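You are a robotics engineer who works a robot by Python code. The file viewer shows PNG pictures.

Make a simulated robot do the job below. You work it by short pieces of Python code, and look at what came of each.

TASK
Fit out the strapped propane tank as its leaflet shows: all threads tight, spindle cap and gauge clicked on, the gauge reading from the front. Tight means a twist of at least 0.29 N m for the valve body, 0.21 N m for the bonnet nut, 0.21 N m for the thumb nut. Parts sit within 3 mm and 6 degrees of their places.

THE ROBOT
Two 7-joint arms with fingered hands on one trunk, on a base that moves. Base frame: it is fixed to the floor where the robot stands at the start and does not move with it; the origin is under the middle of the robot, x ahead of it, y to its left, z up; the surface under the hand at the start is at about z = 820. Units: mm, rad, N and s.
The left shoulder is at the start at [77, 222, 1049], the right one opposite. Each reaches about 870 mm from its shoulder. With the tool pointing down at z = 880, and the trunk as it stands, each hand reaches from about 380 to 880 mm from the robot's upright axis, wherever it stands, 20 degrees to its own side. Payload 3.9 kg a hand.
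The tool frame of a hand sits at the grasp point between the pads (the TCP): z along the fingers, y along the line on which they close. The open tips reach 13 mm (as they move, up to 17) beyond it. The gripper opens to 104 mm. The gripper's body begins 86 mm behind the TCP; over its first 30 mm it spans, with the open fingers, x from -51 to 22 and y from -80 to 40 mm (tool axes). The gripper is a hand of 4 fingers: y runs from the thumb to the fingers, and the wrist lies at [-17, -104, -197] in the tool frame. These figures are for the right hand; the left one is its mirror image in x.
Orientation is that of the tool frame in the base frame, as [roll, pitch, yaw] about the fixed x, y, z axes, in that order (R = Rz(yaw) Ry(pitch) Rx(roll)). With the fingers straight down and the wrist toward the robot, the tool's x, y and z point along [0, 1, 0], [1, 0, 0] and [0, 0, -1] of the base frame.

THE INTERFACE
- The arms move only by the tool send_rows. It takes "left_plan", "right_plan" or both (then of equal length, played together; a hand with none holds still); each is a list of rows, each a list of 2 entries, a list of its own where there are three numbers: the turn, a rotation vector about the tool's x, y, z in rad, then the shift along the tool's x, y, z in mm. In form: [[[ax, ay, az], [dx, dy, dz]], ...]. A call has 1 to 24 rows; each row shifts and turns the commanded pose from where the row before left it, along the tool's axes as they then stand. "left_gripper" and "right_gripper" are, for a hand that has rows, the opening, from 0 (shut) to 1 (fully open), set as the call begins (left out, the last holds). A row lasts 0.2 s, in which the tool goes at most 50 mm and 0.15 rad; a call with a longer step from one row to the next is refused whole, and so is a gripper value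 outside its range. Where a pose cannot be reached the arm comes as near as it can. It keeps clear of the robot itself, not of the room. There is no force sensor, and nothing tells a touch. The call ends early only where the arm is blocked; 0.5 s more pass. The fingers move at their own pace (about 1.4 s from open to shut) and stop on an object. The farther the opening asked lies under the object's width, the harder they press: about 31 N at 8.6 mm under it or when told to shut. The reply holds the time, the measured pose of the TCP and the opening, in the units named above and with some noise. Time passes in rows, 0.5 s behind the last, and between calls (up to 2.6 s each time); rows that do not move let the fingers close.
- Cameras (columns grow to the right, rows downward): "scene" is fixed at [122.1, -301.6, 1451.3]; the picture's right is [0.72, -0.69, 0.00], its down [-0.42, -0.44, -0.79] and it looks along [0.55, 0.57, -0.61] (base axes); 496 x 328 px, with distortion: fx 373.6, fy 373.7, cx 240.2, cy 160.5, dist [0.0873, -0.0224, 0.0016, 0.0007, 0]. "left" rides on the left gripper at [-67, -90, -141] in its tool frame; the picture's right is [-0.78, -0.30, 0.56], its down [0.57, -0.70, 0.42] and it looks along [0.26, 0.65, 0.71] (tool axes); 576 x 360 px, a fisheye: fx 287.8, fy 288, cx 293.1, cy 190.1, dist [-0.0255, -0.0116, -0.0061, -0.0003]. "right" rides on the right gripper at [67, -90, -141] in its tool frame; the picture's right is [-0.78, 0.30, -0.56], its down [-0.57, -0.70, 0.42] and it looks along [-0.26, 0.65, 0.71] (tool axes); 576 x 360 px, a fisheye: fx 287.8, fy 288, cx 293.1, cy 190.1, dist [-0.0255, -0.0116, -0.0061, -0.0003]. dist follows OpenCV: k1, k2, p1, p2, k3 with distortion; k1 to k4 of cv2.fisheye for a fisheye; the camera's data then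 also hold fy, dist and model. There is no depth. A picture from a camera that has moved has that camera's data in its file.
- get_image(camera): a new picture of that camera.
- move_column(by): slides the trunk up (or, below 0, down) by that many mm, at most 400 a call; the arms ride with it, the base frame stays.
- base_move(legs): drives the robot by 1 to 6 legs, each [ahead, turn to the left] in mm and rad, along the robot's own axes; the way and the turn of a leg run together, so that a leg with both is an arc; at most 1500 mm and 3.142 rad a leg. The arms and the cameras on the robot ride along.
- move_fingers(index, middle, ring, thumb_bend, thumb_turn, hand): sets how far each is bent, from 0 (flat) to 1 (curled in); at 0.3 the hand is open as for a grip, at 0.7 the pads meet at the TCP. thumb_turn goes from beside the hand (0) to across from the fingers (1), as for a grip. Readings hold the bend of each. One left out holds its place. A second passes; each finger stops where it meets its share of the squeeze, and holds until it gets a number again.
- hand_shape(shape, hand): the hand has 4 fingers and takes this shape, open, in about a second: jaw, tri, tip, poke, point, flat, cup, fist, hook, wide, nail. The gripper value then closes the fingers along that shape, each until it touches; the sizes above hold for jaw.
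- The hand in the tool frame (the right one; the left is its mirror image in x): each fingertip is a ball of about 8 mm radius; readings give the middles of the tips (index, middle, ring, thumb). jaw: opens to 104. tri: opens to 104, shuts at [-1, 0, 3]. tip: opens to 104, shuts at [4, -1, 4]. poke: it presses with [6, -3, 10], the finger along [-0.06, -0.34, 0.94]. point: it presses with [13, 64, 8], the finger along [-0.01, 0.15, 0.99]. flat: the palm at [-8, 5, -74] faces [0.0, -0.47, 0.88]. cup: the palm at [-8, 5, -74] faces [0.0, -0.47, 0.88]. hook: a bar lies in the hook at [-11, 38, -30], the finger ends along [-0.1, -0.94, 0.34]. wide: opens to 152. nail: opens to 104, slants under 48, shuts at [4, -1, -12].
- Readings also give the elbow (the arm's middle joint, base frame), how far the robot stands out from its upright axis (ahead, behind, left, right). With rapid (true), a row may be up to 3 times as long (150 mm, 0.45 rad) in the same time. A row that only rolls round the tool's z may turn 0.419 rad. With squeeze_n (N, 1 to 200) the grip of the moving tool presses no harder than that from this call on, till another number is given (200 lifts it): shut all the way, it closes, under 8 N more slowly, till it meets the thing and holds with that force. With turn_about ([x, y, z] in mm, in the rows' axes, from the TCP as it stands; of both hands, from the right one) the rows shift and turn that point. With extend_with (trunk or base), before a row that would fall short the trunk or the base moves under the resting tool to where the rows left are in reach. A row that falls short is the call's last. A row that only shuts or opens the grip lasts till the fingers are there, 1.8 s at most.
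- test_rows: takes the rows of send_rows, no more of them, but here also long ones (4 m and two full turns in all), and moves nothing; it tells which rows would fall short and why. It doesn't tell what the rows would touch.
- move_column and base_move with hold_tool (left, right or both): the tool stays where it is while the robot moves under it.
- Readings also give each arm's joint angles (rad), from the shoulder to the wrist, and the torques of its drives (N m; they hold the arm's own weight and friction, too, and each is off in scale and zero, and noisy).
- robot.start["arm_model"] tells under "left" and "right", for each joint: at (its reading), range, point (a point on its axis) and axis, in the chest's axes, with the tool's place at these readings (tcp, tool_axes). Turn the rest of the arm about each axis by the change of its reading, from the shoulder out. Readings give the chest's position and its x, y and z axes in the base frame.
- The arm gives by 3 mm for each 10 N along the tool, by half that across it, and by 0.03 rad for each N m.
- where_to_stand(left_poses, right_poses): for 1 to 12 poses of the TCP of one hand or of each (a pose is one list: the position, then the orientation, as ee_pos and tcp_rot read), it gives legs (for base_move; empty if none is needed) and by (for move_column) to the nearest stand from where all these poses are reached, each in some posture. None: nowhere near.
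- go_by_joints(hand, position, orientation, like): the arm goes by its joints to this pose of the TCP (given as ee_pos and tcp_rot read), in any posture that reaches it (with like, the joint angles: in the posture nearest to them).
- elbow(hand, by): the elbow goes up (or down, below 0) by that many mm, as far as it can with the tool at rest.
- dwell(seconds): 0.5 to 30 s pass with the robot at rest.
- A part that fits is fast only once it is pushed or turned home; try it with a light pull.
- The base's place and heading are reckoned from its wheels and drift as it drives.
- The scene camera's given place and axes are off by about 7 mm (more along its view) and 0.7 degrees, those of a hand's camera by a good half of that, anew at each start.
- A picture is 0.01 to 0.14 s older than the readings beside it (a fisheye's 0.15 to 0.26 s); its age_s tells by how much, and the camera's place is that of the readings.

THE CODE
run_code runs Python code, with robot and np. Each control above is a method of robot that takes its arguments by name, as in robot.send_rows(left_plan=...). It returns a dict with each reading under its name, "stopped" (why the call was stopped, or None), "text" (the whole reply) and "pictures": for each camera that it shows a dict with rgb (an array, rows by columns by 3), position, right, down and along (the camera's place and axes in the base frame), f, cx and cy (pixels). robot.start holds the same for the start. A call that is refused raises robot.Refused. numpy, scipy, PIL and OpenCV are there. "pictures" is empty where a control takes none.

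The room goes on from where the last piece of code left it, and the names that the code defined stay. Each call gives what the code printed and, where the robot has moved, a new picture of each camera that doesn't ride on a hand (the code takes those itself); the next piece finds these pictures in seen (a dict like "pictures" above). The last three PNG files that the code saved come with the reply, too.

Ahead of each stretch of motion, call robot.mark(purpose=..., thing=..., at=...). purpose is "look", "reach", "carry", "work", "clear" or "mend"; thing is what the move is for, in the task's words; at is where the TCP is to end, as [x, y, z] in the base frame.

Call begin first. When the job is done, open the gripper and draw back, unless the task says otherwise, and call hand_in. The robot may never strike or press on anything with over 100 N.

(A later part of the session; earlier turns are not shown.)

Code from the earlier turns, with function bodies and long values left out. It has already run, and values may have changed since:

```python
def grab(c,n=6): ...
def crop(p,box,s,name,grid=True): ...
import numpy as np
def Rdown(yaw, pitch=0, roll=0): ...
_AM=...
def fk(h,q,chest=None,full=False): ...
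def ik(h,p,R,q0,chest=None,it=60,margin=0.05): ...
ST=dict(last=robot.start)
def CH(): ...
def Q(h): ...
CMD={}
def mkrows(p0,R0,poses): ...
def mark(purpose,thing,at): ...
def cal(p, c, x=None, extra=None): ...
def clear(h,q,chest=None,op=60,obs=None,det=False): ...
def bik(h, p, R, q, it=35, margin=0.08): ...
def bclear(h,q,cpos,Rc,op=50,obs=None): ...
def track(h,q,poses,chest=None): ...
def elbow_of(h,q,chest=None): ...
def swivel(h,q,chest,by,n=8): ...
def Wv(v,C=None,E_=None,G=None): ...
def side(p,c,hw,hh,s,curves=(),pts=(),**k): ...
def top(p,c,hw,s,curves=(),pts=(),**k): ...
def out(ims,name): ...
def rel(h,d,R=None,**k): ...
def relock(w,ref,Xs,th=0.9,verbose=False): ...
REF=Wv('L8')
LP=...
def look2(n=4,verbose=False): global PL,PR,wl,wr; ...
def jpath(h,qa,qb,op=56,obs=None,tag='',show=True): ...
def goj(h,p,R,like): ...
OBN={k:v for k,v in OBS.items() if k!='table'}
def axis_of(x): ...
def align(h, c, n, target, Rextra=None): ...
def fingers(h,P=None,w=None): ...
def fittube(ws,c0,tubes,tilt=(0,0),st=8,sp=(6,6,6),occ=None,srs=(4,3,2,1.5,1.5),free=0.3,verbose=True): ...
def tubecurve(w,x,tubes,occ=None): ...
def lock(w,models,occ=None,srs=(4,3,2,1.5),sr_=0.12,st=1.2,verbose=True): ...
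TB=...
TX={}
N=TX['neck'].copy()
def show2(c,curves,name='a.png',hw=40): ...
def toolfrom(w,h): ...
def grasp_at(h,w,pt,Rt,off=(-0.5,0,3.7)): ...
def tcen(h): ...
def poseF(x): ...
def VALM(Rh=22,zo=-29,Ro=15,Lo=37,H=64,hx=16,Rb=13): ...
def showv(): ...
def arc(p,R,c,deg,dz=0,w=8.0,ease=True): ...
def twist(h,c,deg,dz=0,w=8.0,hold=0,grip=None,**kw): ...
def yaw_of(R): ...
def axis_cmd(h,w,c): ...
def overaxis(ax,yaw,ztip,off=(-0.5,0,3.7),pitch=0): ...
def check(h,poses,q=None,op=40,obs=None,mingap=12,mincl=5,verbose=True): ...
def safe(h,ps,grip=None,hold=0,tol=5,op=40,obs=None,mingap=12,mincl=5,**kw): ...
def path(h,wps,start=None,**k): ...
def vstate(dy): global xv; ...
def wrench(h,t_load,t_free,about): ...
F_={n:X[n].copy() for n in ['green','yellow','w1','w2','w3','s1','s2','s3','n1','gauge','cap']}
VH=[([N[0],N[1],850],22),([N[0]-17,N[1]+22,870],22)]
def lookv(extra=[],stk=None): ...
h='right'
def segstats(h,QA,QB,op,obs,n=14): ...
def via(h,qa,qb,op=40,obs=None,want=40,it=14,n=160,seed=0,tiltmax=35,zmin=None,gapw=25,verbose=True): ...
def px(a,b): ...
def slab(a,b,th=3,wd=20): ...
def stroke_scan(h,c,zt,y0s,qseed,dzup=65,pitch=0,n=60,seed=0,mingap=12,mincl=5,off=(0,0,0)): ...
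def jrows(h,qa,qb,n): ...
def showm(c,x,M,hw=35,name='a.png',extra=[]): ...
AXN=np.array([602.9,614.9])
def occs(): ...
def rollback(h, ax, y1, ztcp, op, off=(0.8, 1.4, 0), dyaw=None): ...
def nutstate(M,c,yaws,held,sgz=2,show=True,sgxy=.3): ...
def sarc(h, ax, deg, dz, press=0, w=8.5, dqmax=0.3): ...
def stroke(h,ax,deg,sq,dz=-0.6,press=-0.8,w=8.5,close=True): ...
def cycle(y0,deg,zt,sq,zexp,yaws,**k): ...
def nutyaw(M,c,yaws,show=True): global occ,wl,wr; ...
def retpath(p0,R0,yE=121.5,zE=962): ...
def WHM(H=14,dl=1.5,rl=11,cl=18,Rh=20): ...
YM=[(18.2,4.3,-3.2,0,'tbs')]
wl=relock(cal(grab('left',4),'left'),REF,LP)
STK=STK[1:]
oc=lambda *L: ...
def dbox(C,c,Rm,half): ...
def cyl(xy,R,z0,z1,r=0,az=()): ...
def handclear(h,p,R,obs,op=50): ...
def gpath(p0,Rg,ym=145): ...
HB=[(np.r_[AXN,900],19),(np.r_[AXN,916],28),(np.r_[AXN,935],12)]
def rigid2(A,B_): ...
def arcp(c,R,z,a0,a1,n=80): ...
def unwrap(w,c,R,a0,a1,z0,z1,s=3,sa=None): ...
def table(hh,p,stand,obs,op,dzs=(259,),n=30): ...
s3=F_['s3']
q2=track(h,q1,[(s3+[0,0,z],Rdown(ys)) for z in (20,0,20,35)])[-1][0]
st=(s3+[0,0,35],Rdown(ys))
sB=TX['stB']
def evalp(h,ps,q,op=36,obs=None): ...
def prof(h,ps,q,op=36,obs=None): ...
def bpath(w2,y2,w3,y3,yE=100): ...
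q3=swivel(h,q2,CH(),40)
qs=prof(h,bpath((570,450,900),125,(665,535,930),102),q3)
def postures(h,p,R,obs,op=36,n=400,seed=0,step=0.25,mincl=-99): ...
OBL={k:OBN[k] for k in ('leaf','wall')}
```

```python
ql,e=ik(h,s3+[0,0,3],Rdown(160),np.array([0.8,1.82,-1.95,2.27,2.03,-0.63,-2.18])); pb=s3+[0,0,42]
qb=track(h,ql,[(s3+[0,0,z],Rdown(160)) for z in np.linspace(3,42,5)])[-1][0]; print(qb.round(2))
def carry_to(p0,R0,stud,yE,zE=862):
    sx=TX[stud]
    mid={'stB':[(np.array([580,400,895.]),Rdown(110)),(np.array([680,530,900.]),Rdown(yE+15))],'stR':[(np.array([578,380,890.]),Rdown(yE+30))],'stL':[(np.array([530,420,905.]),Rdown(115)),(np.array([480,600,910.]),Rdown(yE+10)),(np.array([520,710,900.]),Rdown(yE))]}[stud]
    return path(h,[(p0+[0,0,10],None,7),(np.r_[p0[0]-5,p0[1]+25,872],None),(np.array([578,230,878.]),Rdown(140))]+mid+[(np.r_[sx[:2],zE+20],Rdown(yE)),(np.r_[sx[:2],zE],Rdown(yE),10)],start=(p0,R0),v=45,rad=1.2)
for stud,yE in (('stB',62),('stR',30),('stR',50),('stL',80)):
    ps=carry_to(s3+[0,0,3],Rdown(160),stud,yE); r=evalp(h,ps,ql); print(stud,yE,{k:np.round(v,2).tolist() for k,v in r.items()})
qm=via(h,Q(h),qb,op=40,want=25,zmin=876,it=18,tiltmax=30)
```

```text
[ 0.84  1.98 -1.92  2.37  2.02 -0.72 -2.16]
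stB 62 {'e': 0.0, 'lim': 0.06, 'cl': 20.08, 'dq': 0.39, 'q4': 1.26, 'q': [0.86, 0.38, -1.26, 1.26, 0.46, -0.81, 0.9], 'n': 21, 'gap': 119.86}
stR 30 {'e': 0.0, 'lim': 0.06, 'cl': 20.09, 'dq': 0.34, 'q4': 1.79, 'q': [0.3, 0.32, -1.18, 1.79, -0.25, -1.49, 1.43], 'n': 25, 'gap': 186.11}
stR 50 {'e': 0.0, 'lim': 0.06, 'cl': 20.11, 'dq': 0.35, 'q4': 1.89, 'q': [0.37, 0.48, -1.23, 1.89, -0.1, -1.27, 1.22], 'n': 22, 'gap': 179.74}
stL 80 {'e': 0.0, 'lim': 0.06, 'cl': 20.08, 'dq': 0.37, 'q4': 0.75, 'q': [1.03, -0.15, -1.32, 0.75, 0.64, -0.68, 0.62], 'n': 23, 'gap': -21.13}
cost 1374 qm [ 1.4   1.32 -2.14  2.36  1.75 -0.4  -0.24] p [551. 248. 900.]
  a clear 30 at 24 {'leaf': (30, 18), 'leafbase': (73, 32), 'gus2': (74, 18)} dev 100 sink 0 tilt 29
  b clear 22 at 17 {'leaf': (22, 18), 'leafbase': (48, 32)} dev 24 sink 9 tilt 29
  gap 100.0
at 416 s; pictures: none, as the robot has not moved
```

```python
mark('reach','spacer',s3)
goj(h,*fk(h,qm),qm)
c_,d_=jpath(h,Q(h),qb,58,OBN); assert c_>10
goj(h,pb,Rdown(160),qb)
PR=grab('right',5); wr=cal(PR,'right'); occ=fingers(h,PR)
for Hh in (9,10,11,12): xs=fittube([wr],[s3[0]+1.5,s3[1]+1,826+Hh],[(12,4.5,-Hh,0,'tbs')],st=.1,sp=(4,4,.1),occ=occ,free=1)
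SM=[(12,4.5,-10,0,'tbs')]; xs=fittube([wr],[s3[0]+1.5,s3[1]+1,836],SM,st=.1,sp=(4,4,.1),occ=occ,free=1)
out([top(wr,s3,35,8,[tubecurve(wr,xs,SM,occ)],tick=5,gain=.6),crop(wr,(0,0,576,360),560/360,None,False)],'a.png')
```

```text
right t 420.7 pos [550.1 247.4 901. ] err [-1.  -0.5  0.7] rot err [0.1 0.1 0.1] w 58.6 q [ 1.35  1.35 -2.08  2.38  1.73 -0.44 -0.23]
{'leaf': (47, 18), 'gus2': (63, 18)}
 clear 20 at 17 {'leaf': (21, 18), 'leafbase': (42, 32)} dev 24 sink 7 tilt 29
right t 423.3 pos [586.3   2.8 880.1] err [ 0.8 -0.2  1. ] rot err [-0.   0.1  0.2] w 58.6 q [ 0.93  1.98 -2.01  2.37  2.01 -0.73 -2.17]
{'leaf': (38, 18), 'leafbase': (50, 32), 'gus1': (52, 18)}
fit c [585.55   5.92 835.  ] tilt [-0.  0.] dR 0.10 inl ['91/104']
fit c [585.84   5.46 836.  ] tilt [-0.  0.] dR -0.00 inl ['94/106']
fit c [586.1   5.  837. ] tilt [-0. -0.] dR -0.10 inl ['91/104']
fit c [586.41   4.48 838.  ] tilt [-0. -0.] dR -0.15 inl ['80/106']
fit c [585.84   5.46 836.  ] tilt [-0.  0.] dR -0.00 inl ['94/106']
at 423 s; pictures: scene, a.png
```

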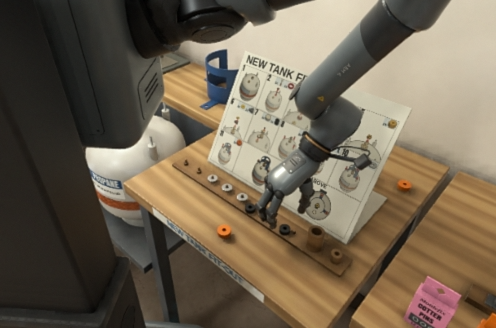

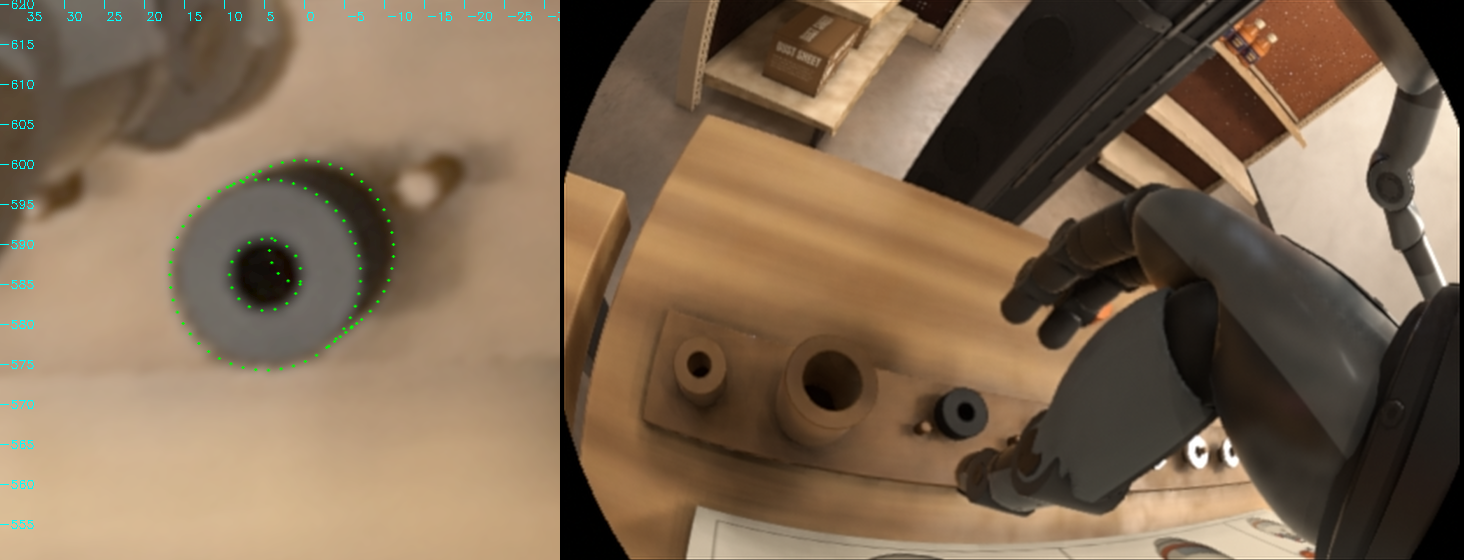

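```python
Rt=Rdown(160,-2.5); pg=grasp_at(h,wr,[xs[0],xs[1],834.7],Rt,off=(-0.3,0.8,3.7)); print(pg)
ps=path(h,[(pg+[0,0,16],Rt),(pg,Rt,7)],v=15); safe(h,ps,hold=1,op=36,grip=0.335)
PR=grab('right',4); wr=cal(PR,'right'); occ=fingers(h,PR)
xs=fittube([wr],xs[:3],SM,st=.3,sp=(3,3,.2),occ=occ); t,R_=toolfrom(wr,h); print(R_.T@(xs[:3]-t),(t+np.array(ST['last']['right_fingertips'])@R_.T).round(1))
S=grab('scene',4); ws=dict(Wv('S'),rgb=S['rgb'])
out([top(wr,xs[:3],35,8,[tubecurve(wr,xs,SM,occ)],tick=5,gain=.6),side(ws,xs[:3],35,35,8,tick=5,gain=.6)],'a.png')
```

```text
[586.39611804   3.96484809 838.49527841]
right t 425.0 pos [585.    4.4 839.2] err [-1.4  0.4  0.7] rot err [0.2 0.3 0.1] w 34.6 q [ 0.87  1.84 -2.03  2.3   1.93 -0.59 -2.1 ]
fit c [585.96   4.68 836.  ] tilt [-0.  0.] dR 0.07 inl ['63/78']
[0.09459316 0.5510475  4.49711835] [[560.1   4.8 835.5]
 [568.6  22.9 837. ]
 [600.7  31.5 894.8]
 [611.1  -3.9 838.5]]
at 425 s; pictures: scene, a.png
```

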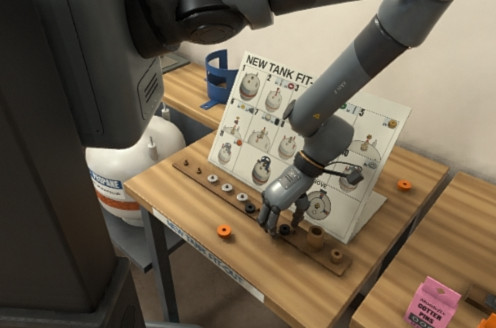

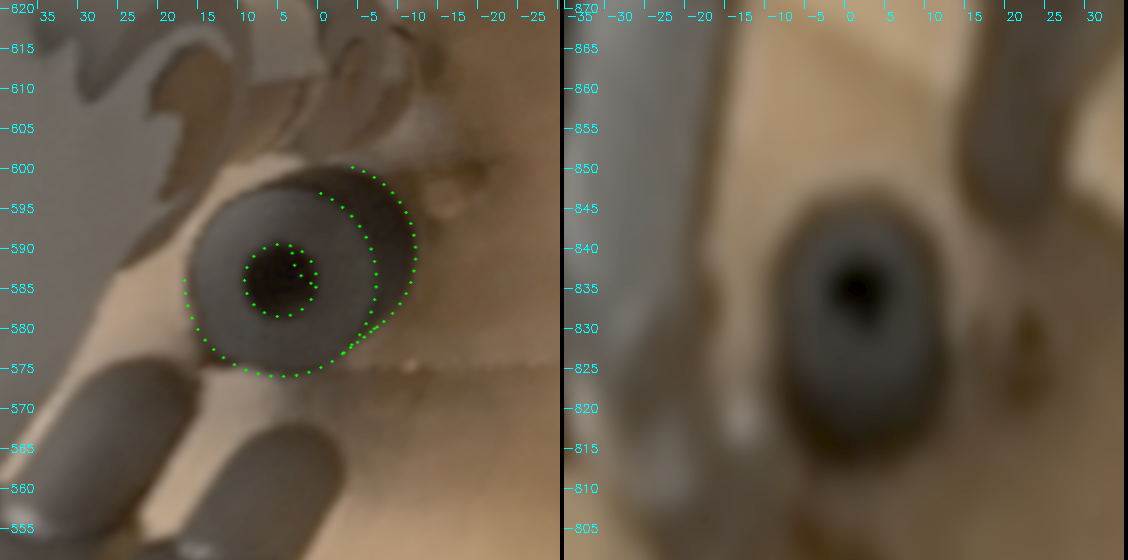

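```python
rel(h,[0,0,-2.5],hold=0); 
rel(h,[0,0,0],grip=0.05,squeeze_n=6); print(tcen(h))
PR=grab('right',4); wr=cal(PR,'right'); occ=fingers(h,PR); t,R_=toolfrom(wr,h); print(t); xs0=fittube([wr],xs[:3],SM,st=3,sp=(3,3,.2),occ=occ); a=top(wr,xs[:3],30,9,[tubecurve(wr,xs0,SM,occ)],tick=5,gain=.6)
mark('carry','spacer',np.r_[sB[:2],828])
p0=CMD[h][0].copy(); safe(h,path(h,[(p0+[0,0,15],None,6)]),hold=1,op=26); print(tcen(h))
PR=grab('right',4); wr=cal(PR,'right'); occ=fingers(h,PR); t,R_=toolfrom(wr,h)
xs=fittube([wr],t+R_@[0,0.6,2.3],SM,st=6,sp=(3,3,1),occ=occ,free=.05); print(R_.T@(xs[:3]-t))
out([a,top(wr,xs[:3],30,9,[tubecurve(wr,xs,SM,occ)],tick=5,gain=.6)],'a.png')
```

```text
right t 425.7 pos [585.2   4.4 838.7] err [-1.2  0.4  2.7] rot err [0.2 0.4 0. ] w 35.8 q [ 0.86  1.83 -2.03  2.3   1.94 -0.59 -2.11]
right t 426.4 pos [584.6   4.9 839.2] err [-1.8  0.9  3.2] rot err [0.1 0.2 0.2] w 17.8 q [ 0.86  1.84 -2.03  2.3   1.92 -0.59 -2.1 ]
(array([0.9, 0.9]), 18.2, array([4.7, 2.9, 3.3]))
[585.22155583   4.8639799  839.34725878]
fit c [584.61   4.52 836.  ] tilt [-0.3  0.5] dR 0.00 inl ['36/56']
right t 427.7 pos [586.4   4.1 850.1] err [ 0.   0.1 -0.9] rot err [-0.   0.1  0.1] w 17.4 q [ 0.87  1.88 -2.02  2.34  1.91 -0.61 -2.09]
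(array([1.8, 0.2]), 18.1, array([4.3, 2.7, 1.9]))
fit c [585.27   3.84 848.54] tilt [-1.2 -1.7] dR 0.00 inl ['43/58']
[1.12801841 1.09418896 2.31583159]
at 428 s; pictures: scene, a.png
```

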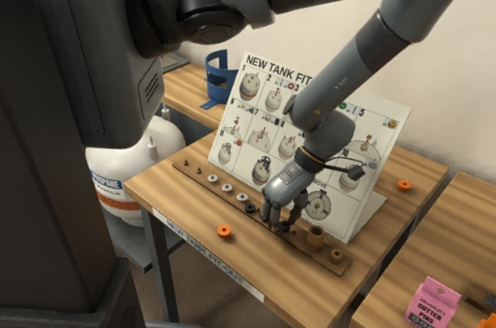

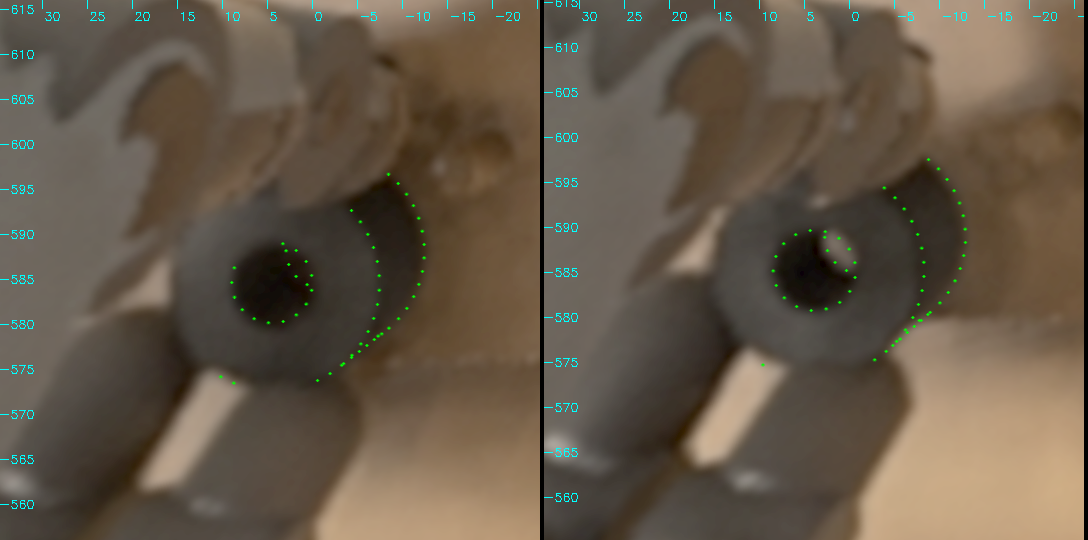

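```python
offs=np.array([1.2,0.8,3.0])
def carry_to(stud,yE,ztop,off,pt=-2.5):
    sx=TX[stud]; p0=CMD[h][0]
    mid={'stB':[(np.array([580,400,895.]),Rdown(110,pt)),(np.array([680,530,900.]),Rdown(yE+15,pt))],'stR':[(np.array([578,380,890.]),Rdown(yE+40,pt))],'stL':[(np.array([530,420,905.]),Rdown(115,pt)),(np.array([480,600,910.]),Rdown(yE+10,pt)),(np.array([520,710,900.]),Rdown(yE,pt))]}[stud]
    return path(h,[(np.r_[p0[0]-5,p0[1]+25,872],None),(np.array([578,230,875.]),Rdown(140,pt))]+mid+[overaxis(sx,yE,ztop+20,off,pt),overaxis(sx,yE,ztop,off,pt)+(10,)],v=45,rad=1.2)
ps=carry_to('stB',62,858,offs); ok,qe=check(h,ps,op=26); print(robot.test_rows(right_plan=mkrows(*CMD[h],ps))['text'][:200])
```

```text
BAD e 0.000 lim 0.04(j4) cl 40@0 gap 121 dq 0.36 q4min 1.24 q6min 0.42 [ 0.92  0.38 -1.31  1.24  0.56 -0.82  0.9 ] 
every row is in reach
right fingertips at the last pose, as now bent (base frame): [[733.0, 635.0, 856.0], [749.0, 624.0, 857.0], [758.0, 600.0, 925.0], [725.0, 601.0, 860.0]]
at 428 s; pictures: scene
```

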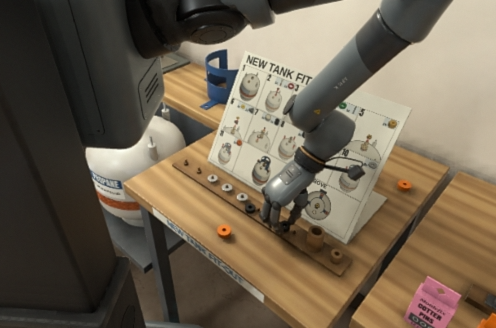

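```python
def carry_to(stud,yE,ztop,off,pt=-2.5):
    sx=TX[stud]; p0=CMD[h][0]
    mid={'stB':[(np.array([583,400,890.]),Rdown(118,pt)),(np.array([675,530,900.]),Rdown(yE+15,pt))],'stR':[(np.array([582,380,885.]),Rdown(max(yE+50,110),pt))],'stL':[(np.array([530,420,905.]),Rdown(120,pt)),(np.array([480,600,910.]),Rdown(yE+10,pt)),(np.array([520,710,900.]),Rdown(yE,pt))]}[stud]
    return path(h,[(np.r_[p0[0],p0[1]+25,870],None),(np.array([586,220,872.]),Rdown(155,pt))]+mid+[overaxis(sx,yE,ztop+20,off,pt),overaxis(sx,yE,ztop,off,pt)+(10,)],v=45,rad=1.2)
ps=carry_to('stB',62,858,offs); ok,qe=check(h,ps,op=26); qs=prof(h,ps,Q(h),26)
safe(h,ps,hold=1,op=26)
def lookT(held=[],skip=(),verbose=True,ref=True):
    global wl,wr,occ,PL,PR
    robot.get_image(camera='left'); PL,PR=grab('left',4),grab('right',4); wl,wr=cal(PL,'left'),cal(PR,'right')
    if ref: wl=relock(wl,REF,LP)
    occ=fingers('right',PR); L=VH+HB+held; o2=(np.vstack([occ[0]]+[a for a,b in L]),np.r_[occ[1],[b for a,b in L]])
    M=[(TX[n],TB[n]) for n in TB if n!='neck' and n not in skip]+[(N,STK),(np.r_[AXN,925.4],YM)]
    wl=lock(wl,M,occ,st=.6,verbose=verbose); wr=lock(wr,M,occ,verbose=verbose)
lookT()
c=np.r_[sB[:2],858]; xs=fittube([wl,wr],c,SM,st=4,sp=(3,3,3),occ=occ,free=.05)
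show2(np.r_[sB[:2],840],[(xs,SM),(sB,TB['stB'])],hw=35)
```

```text
OK  e 0.000 lim 0.07(j4) cl 37@0 gap 120 dq 0.30 q4min 1.24 q6min 0.46 [ 0.93  0.39 -1.32  1.24  0.56 -0.81  0.91] 
[38. 40. 40. 40. 40. 42. 47. 52. 57. 69. 72. 65. 59. 54. 44. 43. 45. 46.
 47. 47. 46.] [586.  22. 863.] {'leaf': (38, 18), 'leafbase': (45, 32), 'gus1': (49, 18)} [ 641. -141. 1382.]
right t 432.2 pos [733.  616.2 860.7] err [ 0.5 -0.3 -0.3] rot err [-0.2  0.3  0.1] w 15.5 q [ 0.91  0.38 -1.3   1.25  0.56 -0.82  0.89]
lock [-0.04  0.04 -0.01  0.31  0.26  0.14] inl 435/785
lock [ 0.16 -0.07 -0.12  1.9  -1.13 -0.37] inl 223/758
fit c [731.63 619.27 860.85] tilt [1.3 0.2] dR -0.01 inl ['53/62', '41/60']
at 432 s; pictures: scene, a.png
```

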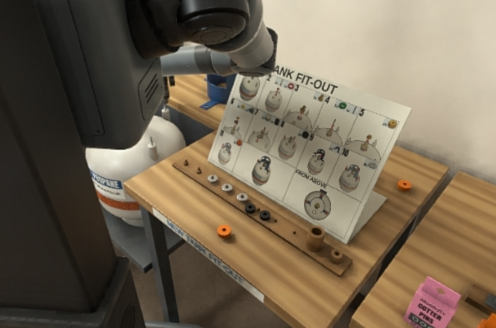

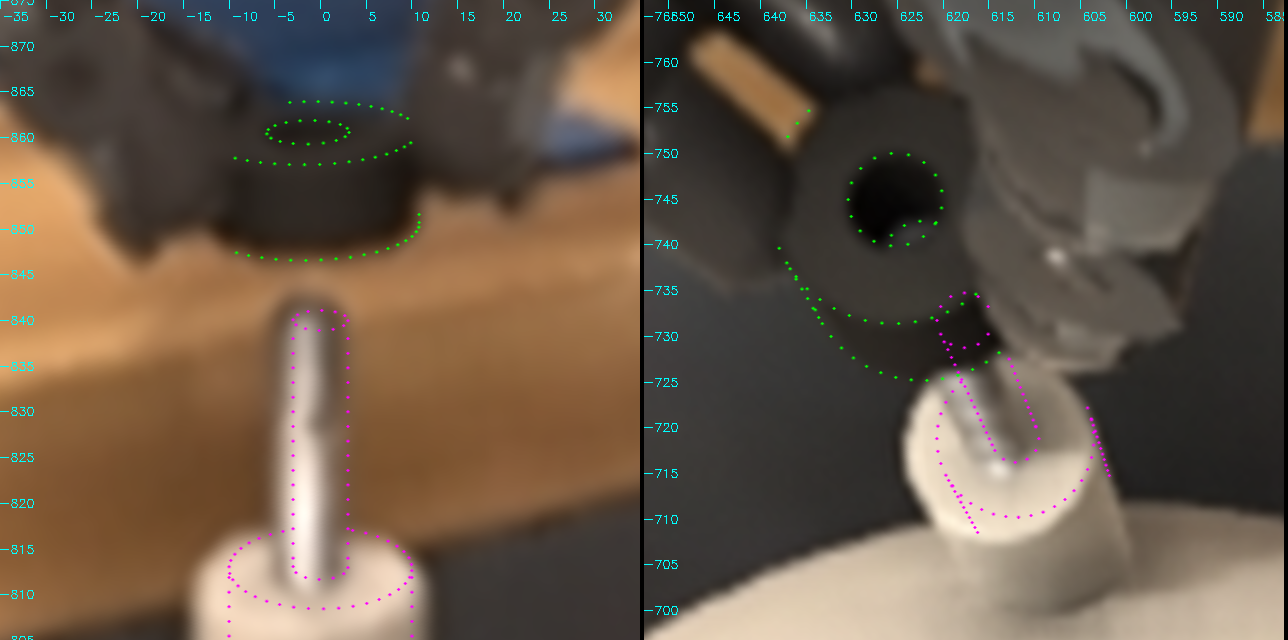

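```python
STUD=lambda rp=12.2,rs=3.6,L=29.5:[(rs,0,-L,-1.2,'s'),(rp,0,-L-18,-L,'ts')]
oh=oc((xs[:3]-[0,0,5],13.5))
for rp in (11.5,12,12.5):
    x=fittube([wl,wr],[732,619,842.3],STUD(rp),st=.05,sp=(3,3,2),occ=oh,free=.3)
for nm in ('stL','stR'):
    x2=fittube([wl],TX[nm]+[0,0,.5],STUD(),st=.05,sp=(1,1,2),occ=oh,free=.5)
xB=fittube([wl,wr],[732,619,842.3],STUD(),st=.05,sp=(3,3,2),occ=oh,free=.05)
out([side(wl,np.r_[sB[:2],828],28,32,9,[tubecurve(wl,xB,STUD()),tubecurve(wl,xs,SM)],tick=5),top(wr,np.r_[sB[:2],835],32,9,[tubecurve(wr,xB,STUD(),oh),tubecurve(wr,xs,SM)],tick=5),side(wl,np.r_[TX['stL'][:2],828],28,32,9,[tubecurve(wl,TX['stL'],STUD())],tick=5)],'a.png')
```

```text
fit c [730.59 619.65 842.01] tilt [-0.  0.] dR 0.46 inl ['63/97', '64/78']
fit c [730.57 619.66 841.89] tilt [-0.  0.] dR 0.15 inl ['65/99', '66/79']
fit c [730.6  619.59 841.78] tilt [-0. -0.] dR -0.22 inl ['78/100', '56/79']
fit c [575.79 740.78 841.21] tilt [-0. -0.] dR -0.34 inl ['73/99']
fit c [583.58 489.67 842.27] tilt [-0.  0.] dR 0.01 inl ['77/99']
fit c [730.58 619.63 841.84] tilt [-0.  0.] dR 0.00 inl ['68/99', '61/78']
at 432 s; pictures: a.png
```

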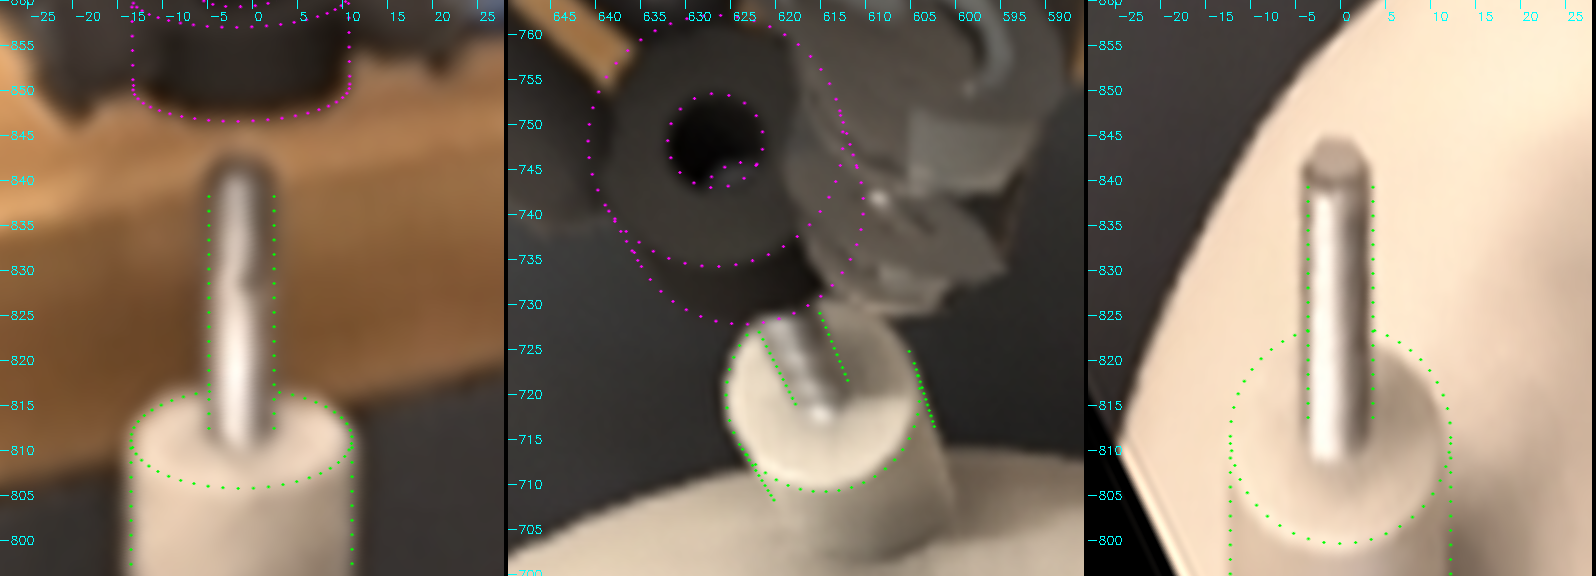

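```python
TX['stB']=np.array([730.55,619.6,842.0]); TX['stL']=np.array([576.05,741.1,841.6]); TX['stR']=np.array([584.1,488.3,842.0])
for k in ('stL','stB','stR'): TB[k]=STUD(12.1,3.75,29.6)
sB=TX['stB']; lookT(); xs=fittube([wl,wr],xs[:3],SM,st=3,sp=(2,2,2),occ=occ,free=.05)
def settle(h,x,tgt,tiltgain=0.6,v=4,op=26,zb=-10):
    n=axis_of(x[3:5]); pa,Ra=align(h,x[:3]+n*zb,axis_of(np.array(x[3:5])*tiltgain),np.array(tgt)+[0,0,zb])
    safe(h,path(h,[(pa,Ra)],v=v,w=0.03),hold=1,op=op)
settle(h,xs,np.r_[sB[:2],856])
lookT(); xs=fittube([wl,wr],np.r_[sB[:2],855],SM,st=3,sp=(2,2,2),occ=occ,free=.05)
show2(np.r_[sB[:2],840],[(xs,SM),(sB,TB['stB'])],hw=30)
```

```text
lock [-0.03  0.04 -0.03  0.25  0.24  0.1 ] inl 488/755
lock [ 0.09  0.   -0.01  1.55 -1.01 -0.21] inl 303/735
fit c [731.38 619.   861.  ] tilt [1.3 0.3] dR -0.01 inl ['52/61', '41/60']
right t 433.0 pos [730.9 617.3 856.1] err [-0.8  0.2  0.1] rot err [-0.   0.   0.1] w 15.5 q [ 0.9   0.38 -1.31  1.24  0.52 -0.82  0.91]
lock [-0.04  0.08 -0.05  0.3   0.26  0.34] inl 522/755
lock [ 0.19 -0.15 -0.07 -0.79 -0.27  1.83] inl 263/732
fit c [730.09 619.32 852.36] tilt [ 0.7 -0.3] dR -0.01 inl ['48/68', '43/58']
at 433 s; pictures: scene, a.png
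```

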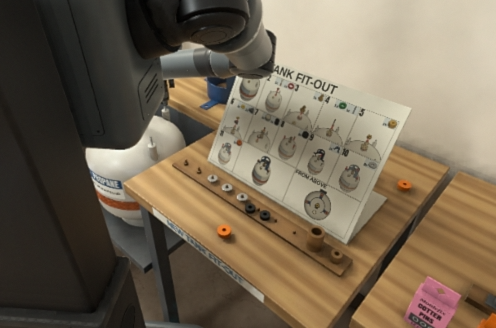

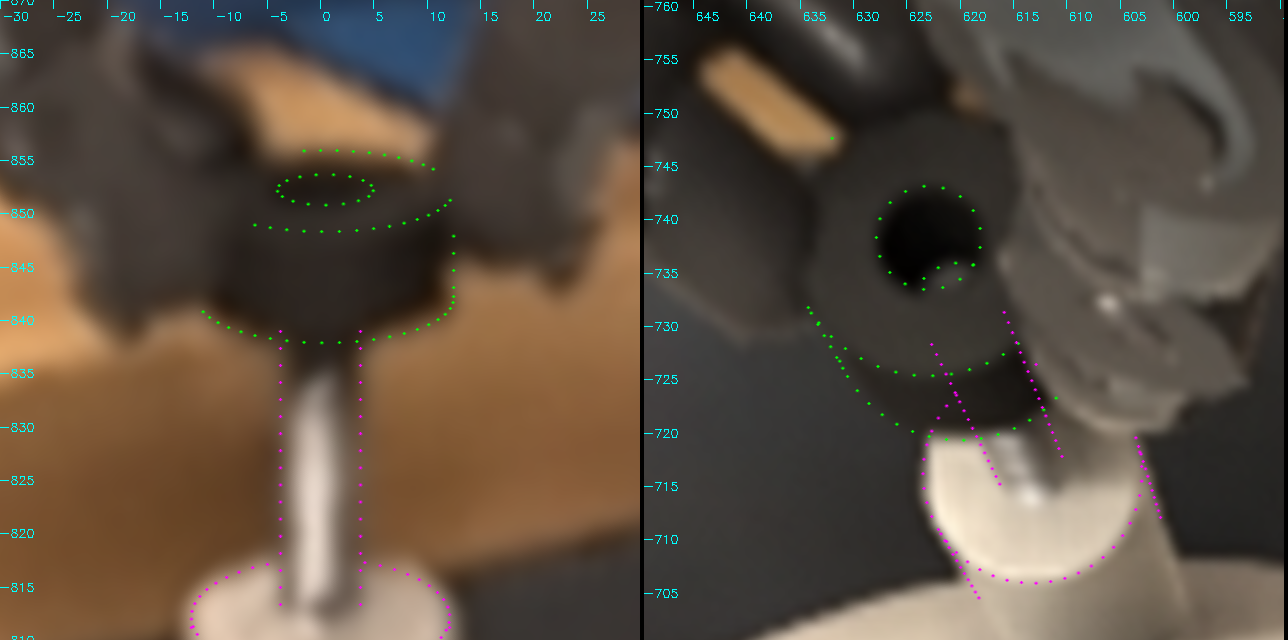

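```python
p0=CMD[h][0].copy()
safe(h,path(h,[(p0+[0.4,0.25,-1],None,1.5),(p0+[0.4,0.25,-5],None,2.2),(p0+[0.4,0.25,-13],None,4)]),hold=1,op=26)
lookT(); xs=fittube([wl,wr],np.r_[sB[:2],839.5],SM,st=3,sp=(2,2,3),occ=occ,free=.05); print(tcen(h))
show2(np.r_[sB[:2],832],[(xs,SM),(sB,TB['stB'])],hw=30)
```

```text
right t 434.5 pos [732.3 618.4 843.7] err [0.2 1.  0.7] rot err [-0.   0.   0.1] w 15.0 q [ 0.91  0.35 -1.33  1.18  0.52 -0.78  0.92]
lock [-0.03  0.07 -0.02  0.27  0.22  0.3 ] inl 513/755
lock [ 0.16 -0.13 -0.01 -0.39 -0.11  0.96] inl 232/719
fit c [731.37 619.58 839.79] tilt [-0.3  0.3] dR -0.01 inl ['47/65', '43/58']
(array([1., 0.]), 17.4, array([3.7, 3.1, 3.2]))
at 435 s; pictures: scene, a.png
```

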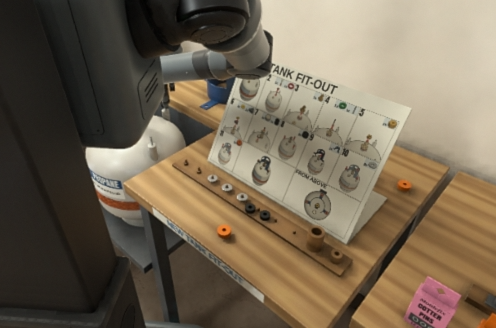

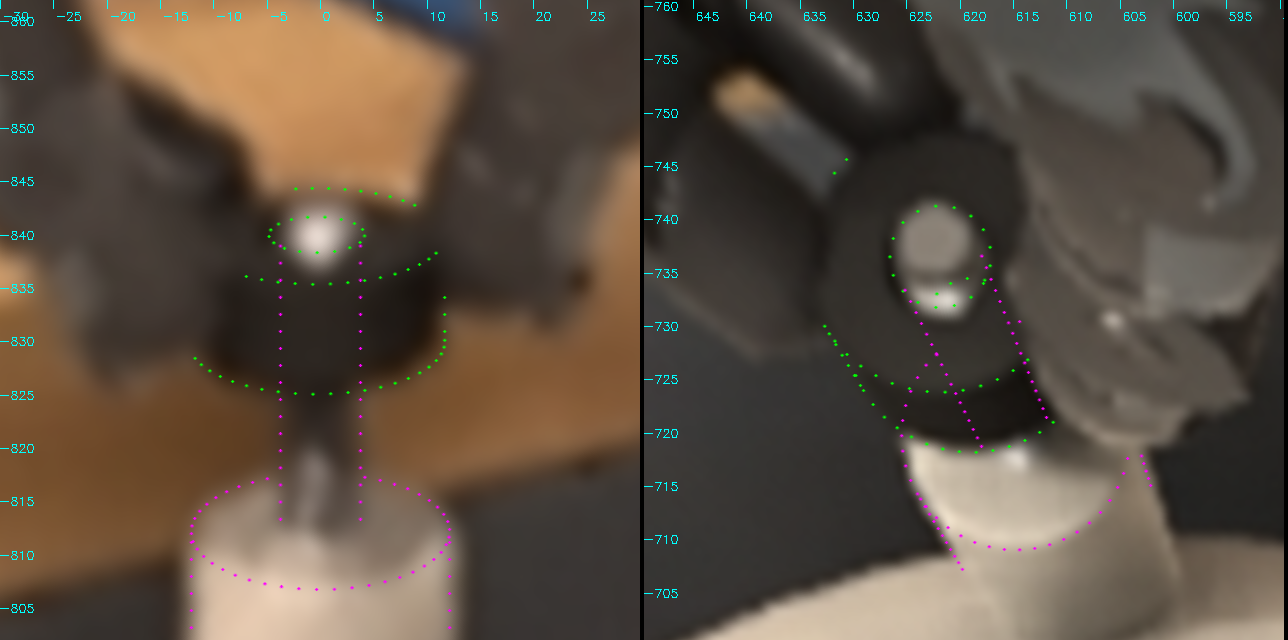

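```python
p0=CMD[h][0].copy()
safe(h,path(h,[(p0+[-0.6,0,-4],None,4),(p0+[-0.6,0,-17.2],None,5)]),op=26)
mark('clear','spacer',p0+[0,0,20])
p1,R1=CMD[h]; rel(h,[0,0,0],grip=0.335,verbose=False)
def back_to(part,stud,y=160,dz=40,pt=-2.5):
    p1,R1=CMD[h]; yE=yaw_of(R1)
    mid={'stB':[(np.array([675,530,900.]),Rdown(yE+15,pt)),(np.array([583,400,890.]),Rdown(118,pt))],'stR':[(np.array([582,380,885.]),Rdown(max(yE+50,110),pt))]}[stud]
    return path(h,[(np.r_[p1[:2],862],None,18),(np.r_[p1[:2]+[-4,-8],882],None)]+mid+[(np.array([586,225,875.]),Rdown(155,pt)),(np.r_[part[:2],836+dz],Rdown(y,pt))],v=45,rad=1.2)
s2=F_['s2']+[0.3,2.4,0]; ps=back_to(s2,'stB'); check(h,ps,op=36)
mark('reach','spacer',s2)
safe(h,ps,hold=1,op=36)
PR=grab('right',5); wr=cal(PR,'right'); occ=fingers(h,PR); wl=relock(cal(grab('left',4),'left'),REF,LP)
xs=fittube([wr],np.r_[s2[:2],836],SM,st=.1,sp=(4,4,.1),occ=occ,free=.3)
xq=fittube([wl],np.r_[sB[:2],822.5],[(12,0,-10,0,'ts')],st=1,sp=(.5,.5,2),free=.05)
out([top(wr,s2,50,5.6,[tubecurve(wr,xs,SM,occ)],tick=5,gain=.6),side(wl,np.r_[sB[:2],825],28,28,10,[tubecurve(wl,xq,SM)],tick=5)],'a.png')
```

```text
right t 435.8 pos [731.4 617.9 827.4] err [-0.1  0.5  1.6] rot err [0.1 0.2 0.2] w 15.0 q [ 0.89  0.32 -1.34  1.12  0.51 -0.74  0.92]
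OK  e 0.001 lim 0.07(j4) cl 30@0 gap 119 dq 0.30 q4min 1.16 q6min 0.46 [ 1.01  1.86 -2.03  2.44  1.82 -0.65 -1.85] 
right t 441.9 pos [587.   63.  876.4] err [-0.9  0.2  0.4] rot err [ 0.2 -0.1 -0.2] w 33.5 q [ 0.99  1.87 -2.01  2.44  1.82 -0.65 -1.85]
fit c [586.95  63.22 836.  ] tilt [-0.  0.] dR -0.00 inl ['97/106']
fit c [730.76 619.96 822.95] tilt [-0.2 -0.1] dR -0.00 inl ['45/59']
at 442 s; pictures: scene, a.png
```

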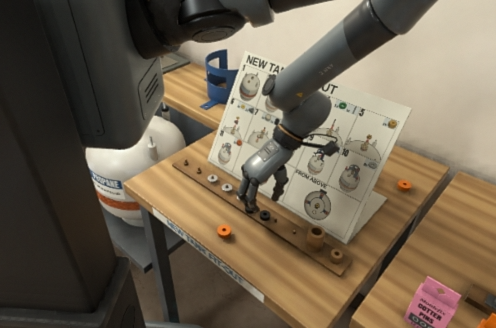

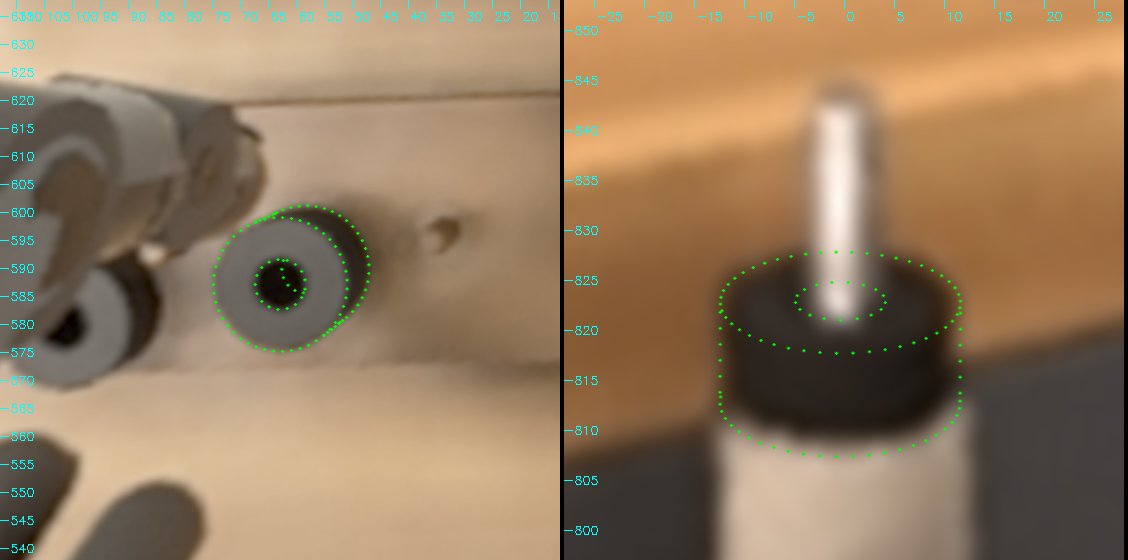

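```python
TB['stB']=[(3.75,0,-19,-1.2,'s'),(12,0,-29.3,-19.2,'ts'),(12.1,0,-47,-30,'s')]
def pick_spacer(xs,y=160):
    global PR,wr,occ
    Rt=Rdown(y,-2.5); pg=grasp_at(h,wr,[xs[0],xs[1],833.7],Rt,off=(0.2,0.7,3.7)); print(pg)
    safe(h,path(h,[(pg+[0,0,15],Rt),(pg,Rt,6)],v=15),hold=1,op=36)
    PR=grab('right',4); wr=cal(PR,'right'); occ=fingers(h,PR)
    x=fittube([wr],xs[:3],SM,st=.3,sp=(3,3,.2),occ=occ); t,R_=toolfrom(wr,h); o=R_.T@(x[:3]-t); print('in tool',o,t)
    return x,o
xs,o=pick_spacer(xs)
out([top(wr,xs[:3],45,6,[tubecurve(wr,xs,SM,occ)],tick=5,gain=.6)],'a.png')
```

```text
[587.87419583  61.15221707 836.76909786]
right t 443.7 pos [586.4  61.3 839. ] err [-1.5  0.1  2.2] rot err [ 0.4  0.  -0. ] w 34.8 q [ 0.93  1.74 -2.02  2.34  1.82 -0.56 -1.87]
fit c [587.22  61.5  836.  ] tilt [-0. -0.] dR 0.09 inl ['67/78']
in tool [ 0.35242686 -0.22615367  3.44259726] [586.99885454  61.92682741 839.43034908]
at 444 s; pictures: scene, a.png
```

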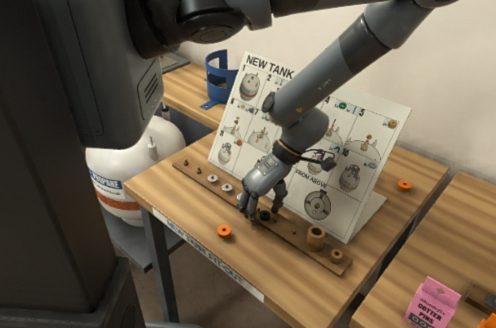

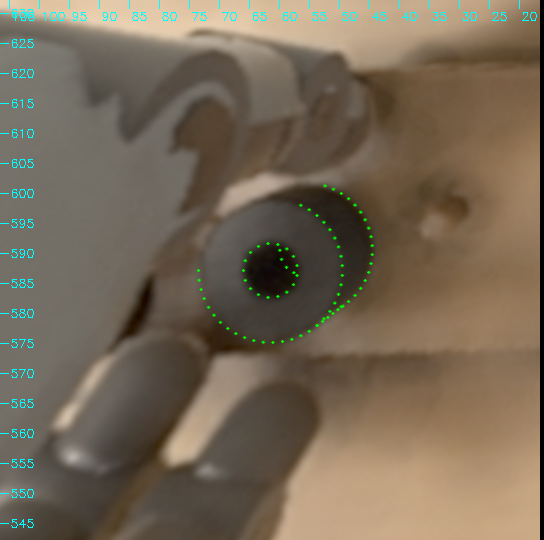

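```python
def grip_lift(M,zoff,sq=6,grip=0.05,lift=16,op=26):
    global PR,wr,occ
    rel(h,[0,0,0],grip=grip,squeeze_n=sq,verbose=False); print(tcen(h))
    p0=CMD[h][0].copy(); safe(h,path(h,[(p0+[0,0,lift],None,6)]),hold=1,op=op); print(tcen(h))
    PR=grab('right',4); wr=cal(PR,'right'); occ=fingers(h,PR); t,R_=toolfrom(wr,h)
    x=fittube([wr],t+R_@[0.5,0.6,zoff],M,st=6,sp=(3,3,1),occ=occ,free=.05); print('in tool',R_.T@(x[:3]-t))
    out([top(wr,x[:3],30,9,[tubecurve(wr,x,M,occ)],tick=5,gain=.6)],'b.png'); return x,R_.T@(x[:3]-t)
sR=TX['stR']; mark('carry','spacer',np.r_[sR[:2],826])
xs,o=grip_lift(SM,2.8)
assert 16.5<tcen(h)[1]<19.5 and np.abs(xs[3:5]).max()<8
ps=carry_to('stR',35,863,offs); check(h,ps,op=26); safe(h,ps,hold=1,op=26)
lookT(); xs=fittube([wl,wr],np.r_[sR[:2],865],SM,st=4,sp=(3,3,3),occ=occ,free=.05)
xR=fittube([wl,wr],sR,TB['stR'],st=.05,sp=(2,2,1),occ=oc((xs[:3]-[0,0,5],13.5)),free=.05)
show2(np.r_[sR[:2],843],[(xs,SM),(xR,TB['stR'])],hw=35)
```

```text
(array([ 1.1, -0.3]), 18.2, array([4.7, 3.3, 3.2]))
right t 446.2 pos [586.9  60.1 853.1] err [-1.  -1.1  0.3] rot err [ 0.3 -0.1 -0.2] w 13.6 q [ 0.94  1.79 -2.01  2.38  1.81 -0.6  -1.86]
(array([1. , 0.2]), 17.7, array([4.7, 3.3, 3.1]))
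fit c [589.24  59.59 849.42] tilt [-1.6 -2.5] dR -0.00 inl ['32/56']
in tool [0.58799473 0.49468852 2.97216347]
OK  e 0.001 lim 0.08(j4) cl 35@0 gap 183 dq 0.31 q4min 1.86 q6min 0.42 [ 0.46  0.44 -1.29  1.86 -0.05 -1.47  1.5 ] 
right t 451.2 pos [584.3 486.6 866.3] err [ 0.1 -0.3  0.3] rot err [-0.2 -0.1 -0.1] w 14.7 q [ 0.45  0.44 -1.28  1.86 -0.05 -1.48  1.48]
lock [ 0.    0.04 -0.05  0.37  0.37  0.35] inl 502/751
lock [ 0.15 -0.03  0.01 -0.28  0.85 -0.31] inl 480/756
fit c [582.58 487.44 864.9 ] tilt [-0.3  1.6] dR -0.00 inl ['43/64', '44/54']
fit c [584.35 487.89 841.52] tilt [-0.  0.] dR -0.01 inl ['71/98', '62/87']
at 451 s; pictures: scene, b.png, a.png
```

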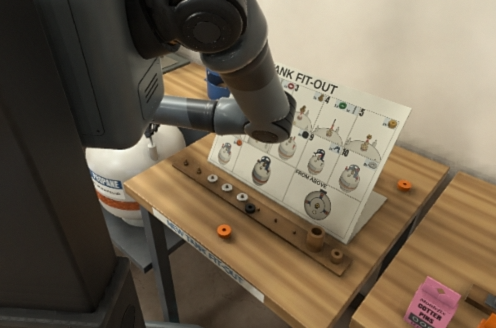

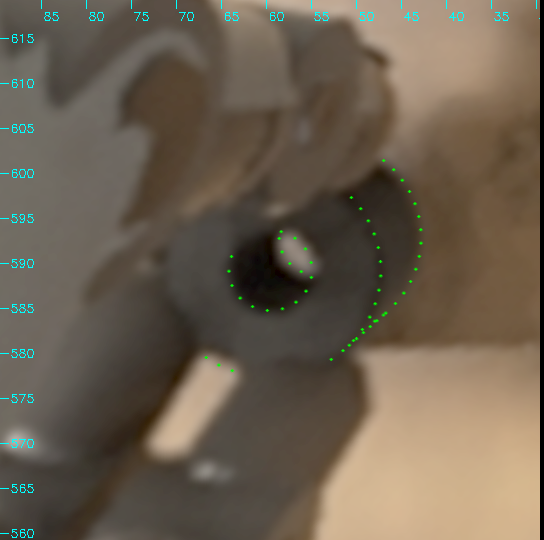

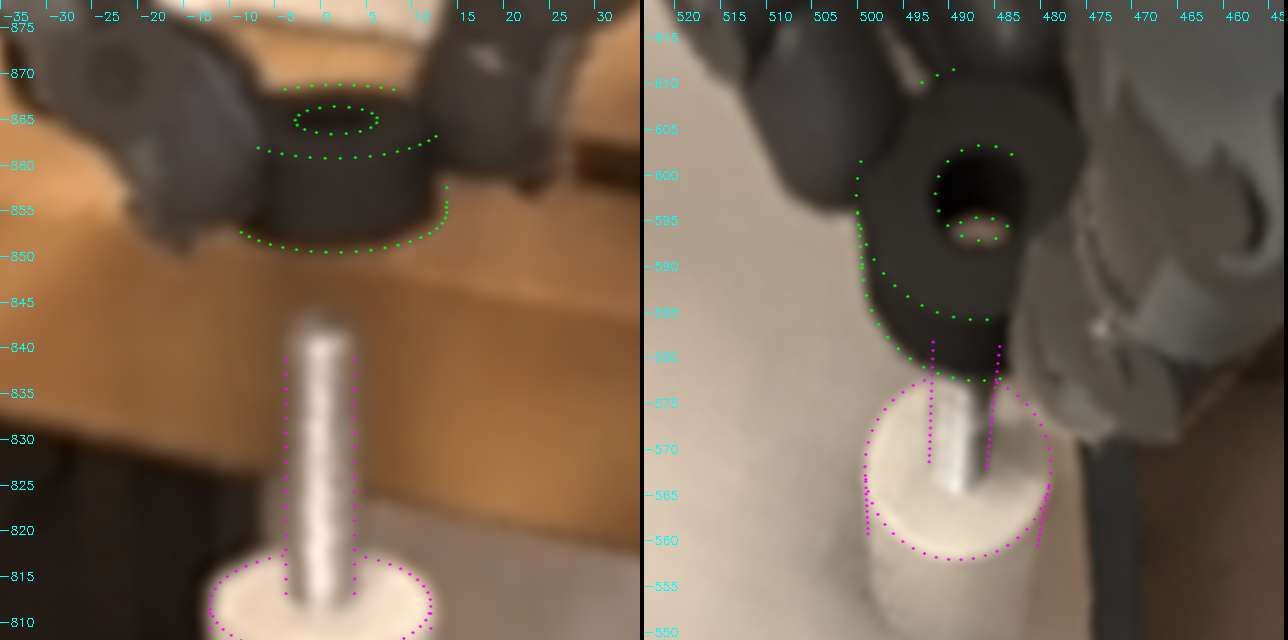

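```python
TX['stR']=np.array([584.3,488.0,841.7]); sR=TX['stR']
settle(h,xs,np.r_[sR[:2],857])
lookT(); xs=max([fittube([wl,wr],np.r_[sR[:2],z],SM,st=3,sp=(2,2,3),occ=occ,free=.05) for z in (855.5,)],key=lambda a:0)
show2(np.r_[sR[:2],840],[(xs,SM),(sR,TB['stR'])],hw=30)
```

```text
right t 452.0 pos [587.1 487.9 857.2] err [ 1.2  0.3 -0.9] rot err [-0.2  0.2 -0. ] w 14.7 q [ 0.44  0.45 -1.28  1.84 -0.07 -1.44  1.5 ]
lock [-0.01  0.03 -0.03  0.44  0.32  0.32] inl 521/751
lock [ 0.06  0.19 -0.22 -0.61  0.9   0.55] inl 429/737
fit c [584.88 488.12 855.49] tilt [-0.6  0.9] dR -0.00 inl ['49/63', '42/49']
at 452 s; pictures: scene, a.png
```

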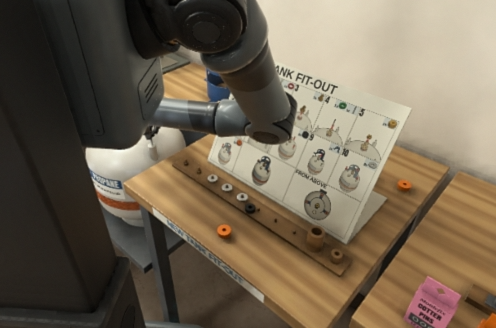

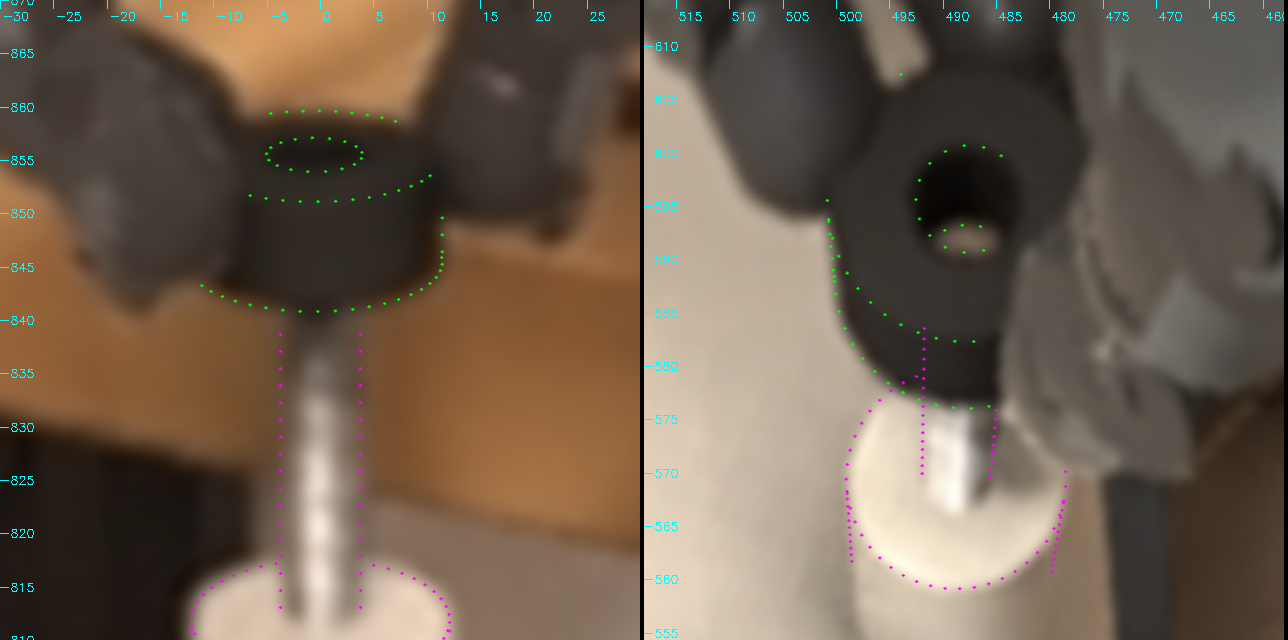

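```python
p0=CMD[h][0].copy()
safe(h,path(h,[(p0+[-0.5,0,-2],None,2),(p0+[-0.5,0,-8],None,2.2),(p0+[-0.5,0,-16],None,4)]),hold=1,op=26)
lookT(); xs=fittube([wl,wr],np.r_[sR[:2],839.5],SM,st=3,sp=(2,2,3),occ=occ,free=.05); print(tcen(h))
show2(np.r_[sR[:2],832],[(xs,SM),(sR,TB['stR'])],hw=30)
```

```text
right t 453.8 pos [585.  487.4 844.3] err [-0.4 -0.2  2.2] rot err [-0.2  0.2 -0. ] w 14.9 q [ 0.43  0.44 -1.29  1.8  -0.09 -1.4   1.51]
lock [-0.02  0.01  0.05  0.82  0.47  0.93] inl 507/751
lock [ 0.2  -0.04 -0.01 -0.92  0.84  1.22] inl 404/718
fit c [584.87 488.29 838.77] tilt [-1.2  1.5] dR 0.00 inl ['50/68', '39/55']
(array([ 1.1, -0.6]), 17.3, array([4. , 2.9, 2. ]))
at 454 s; pictures: scene, a.png
```

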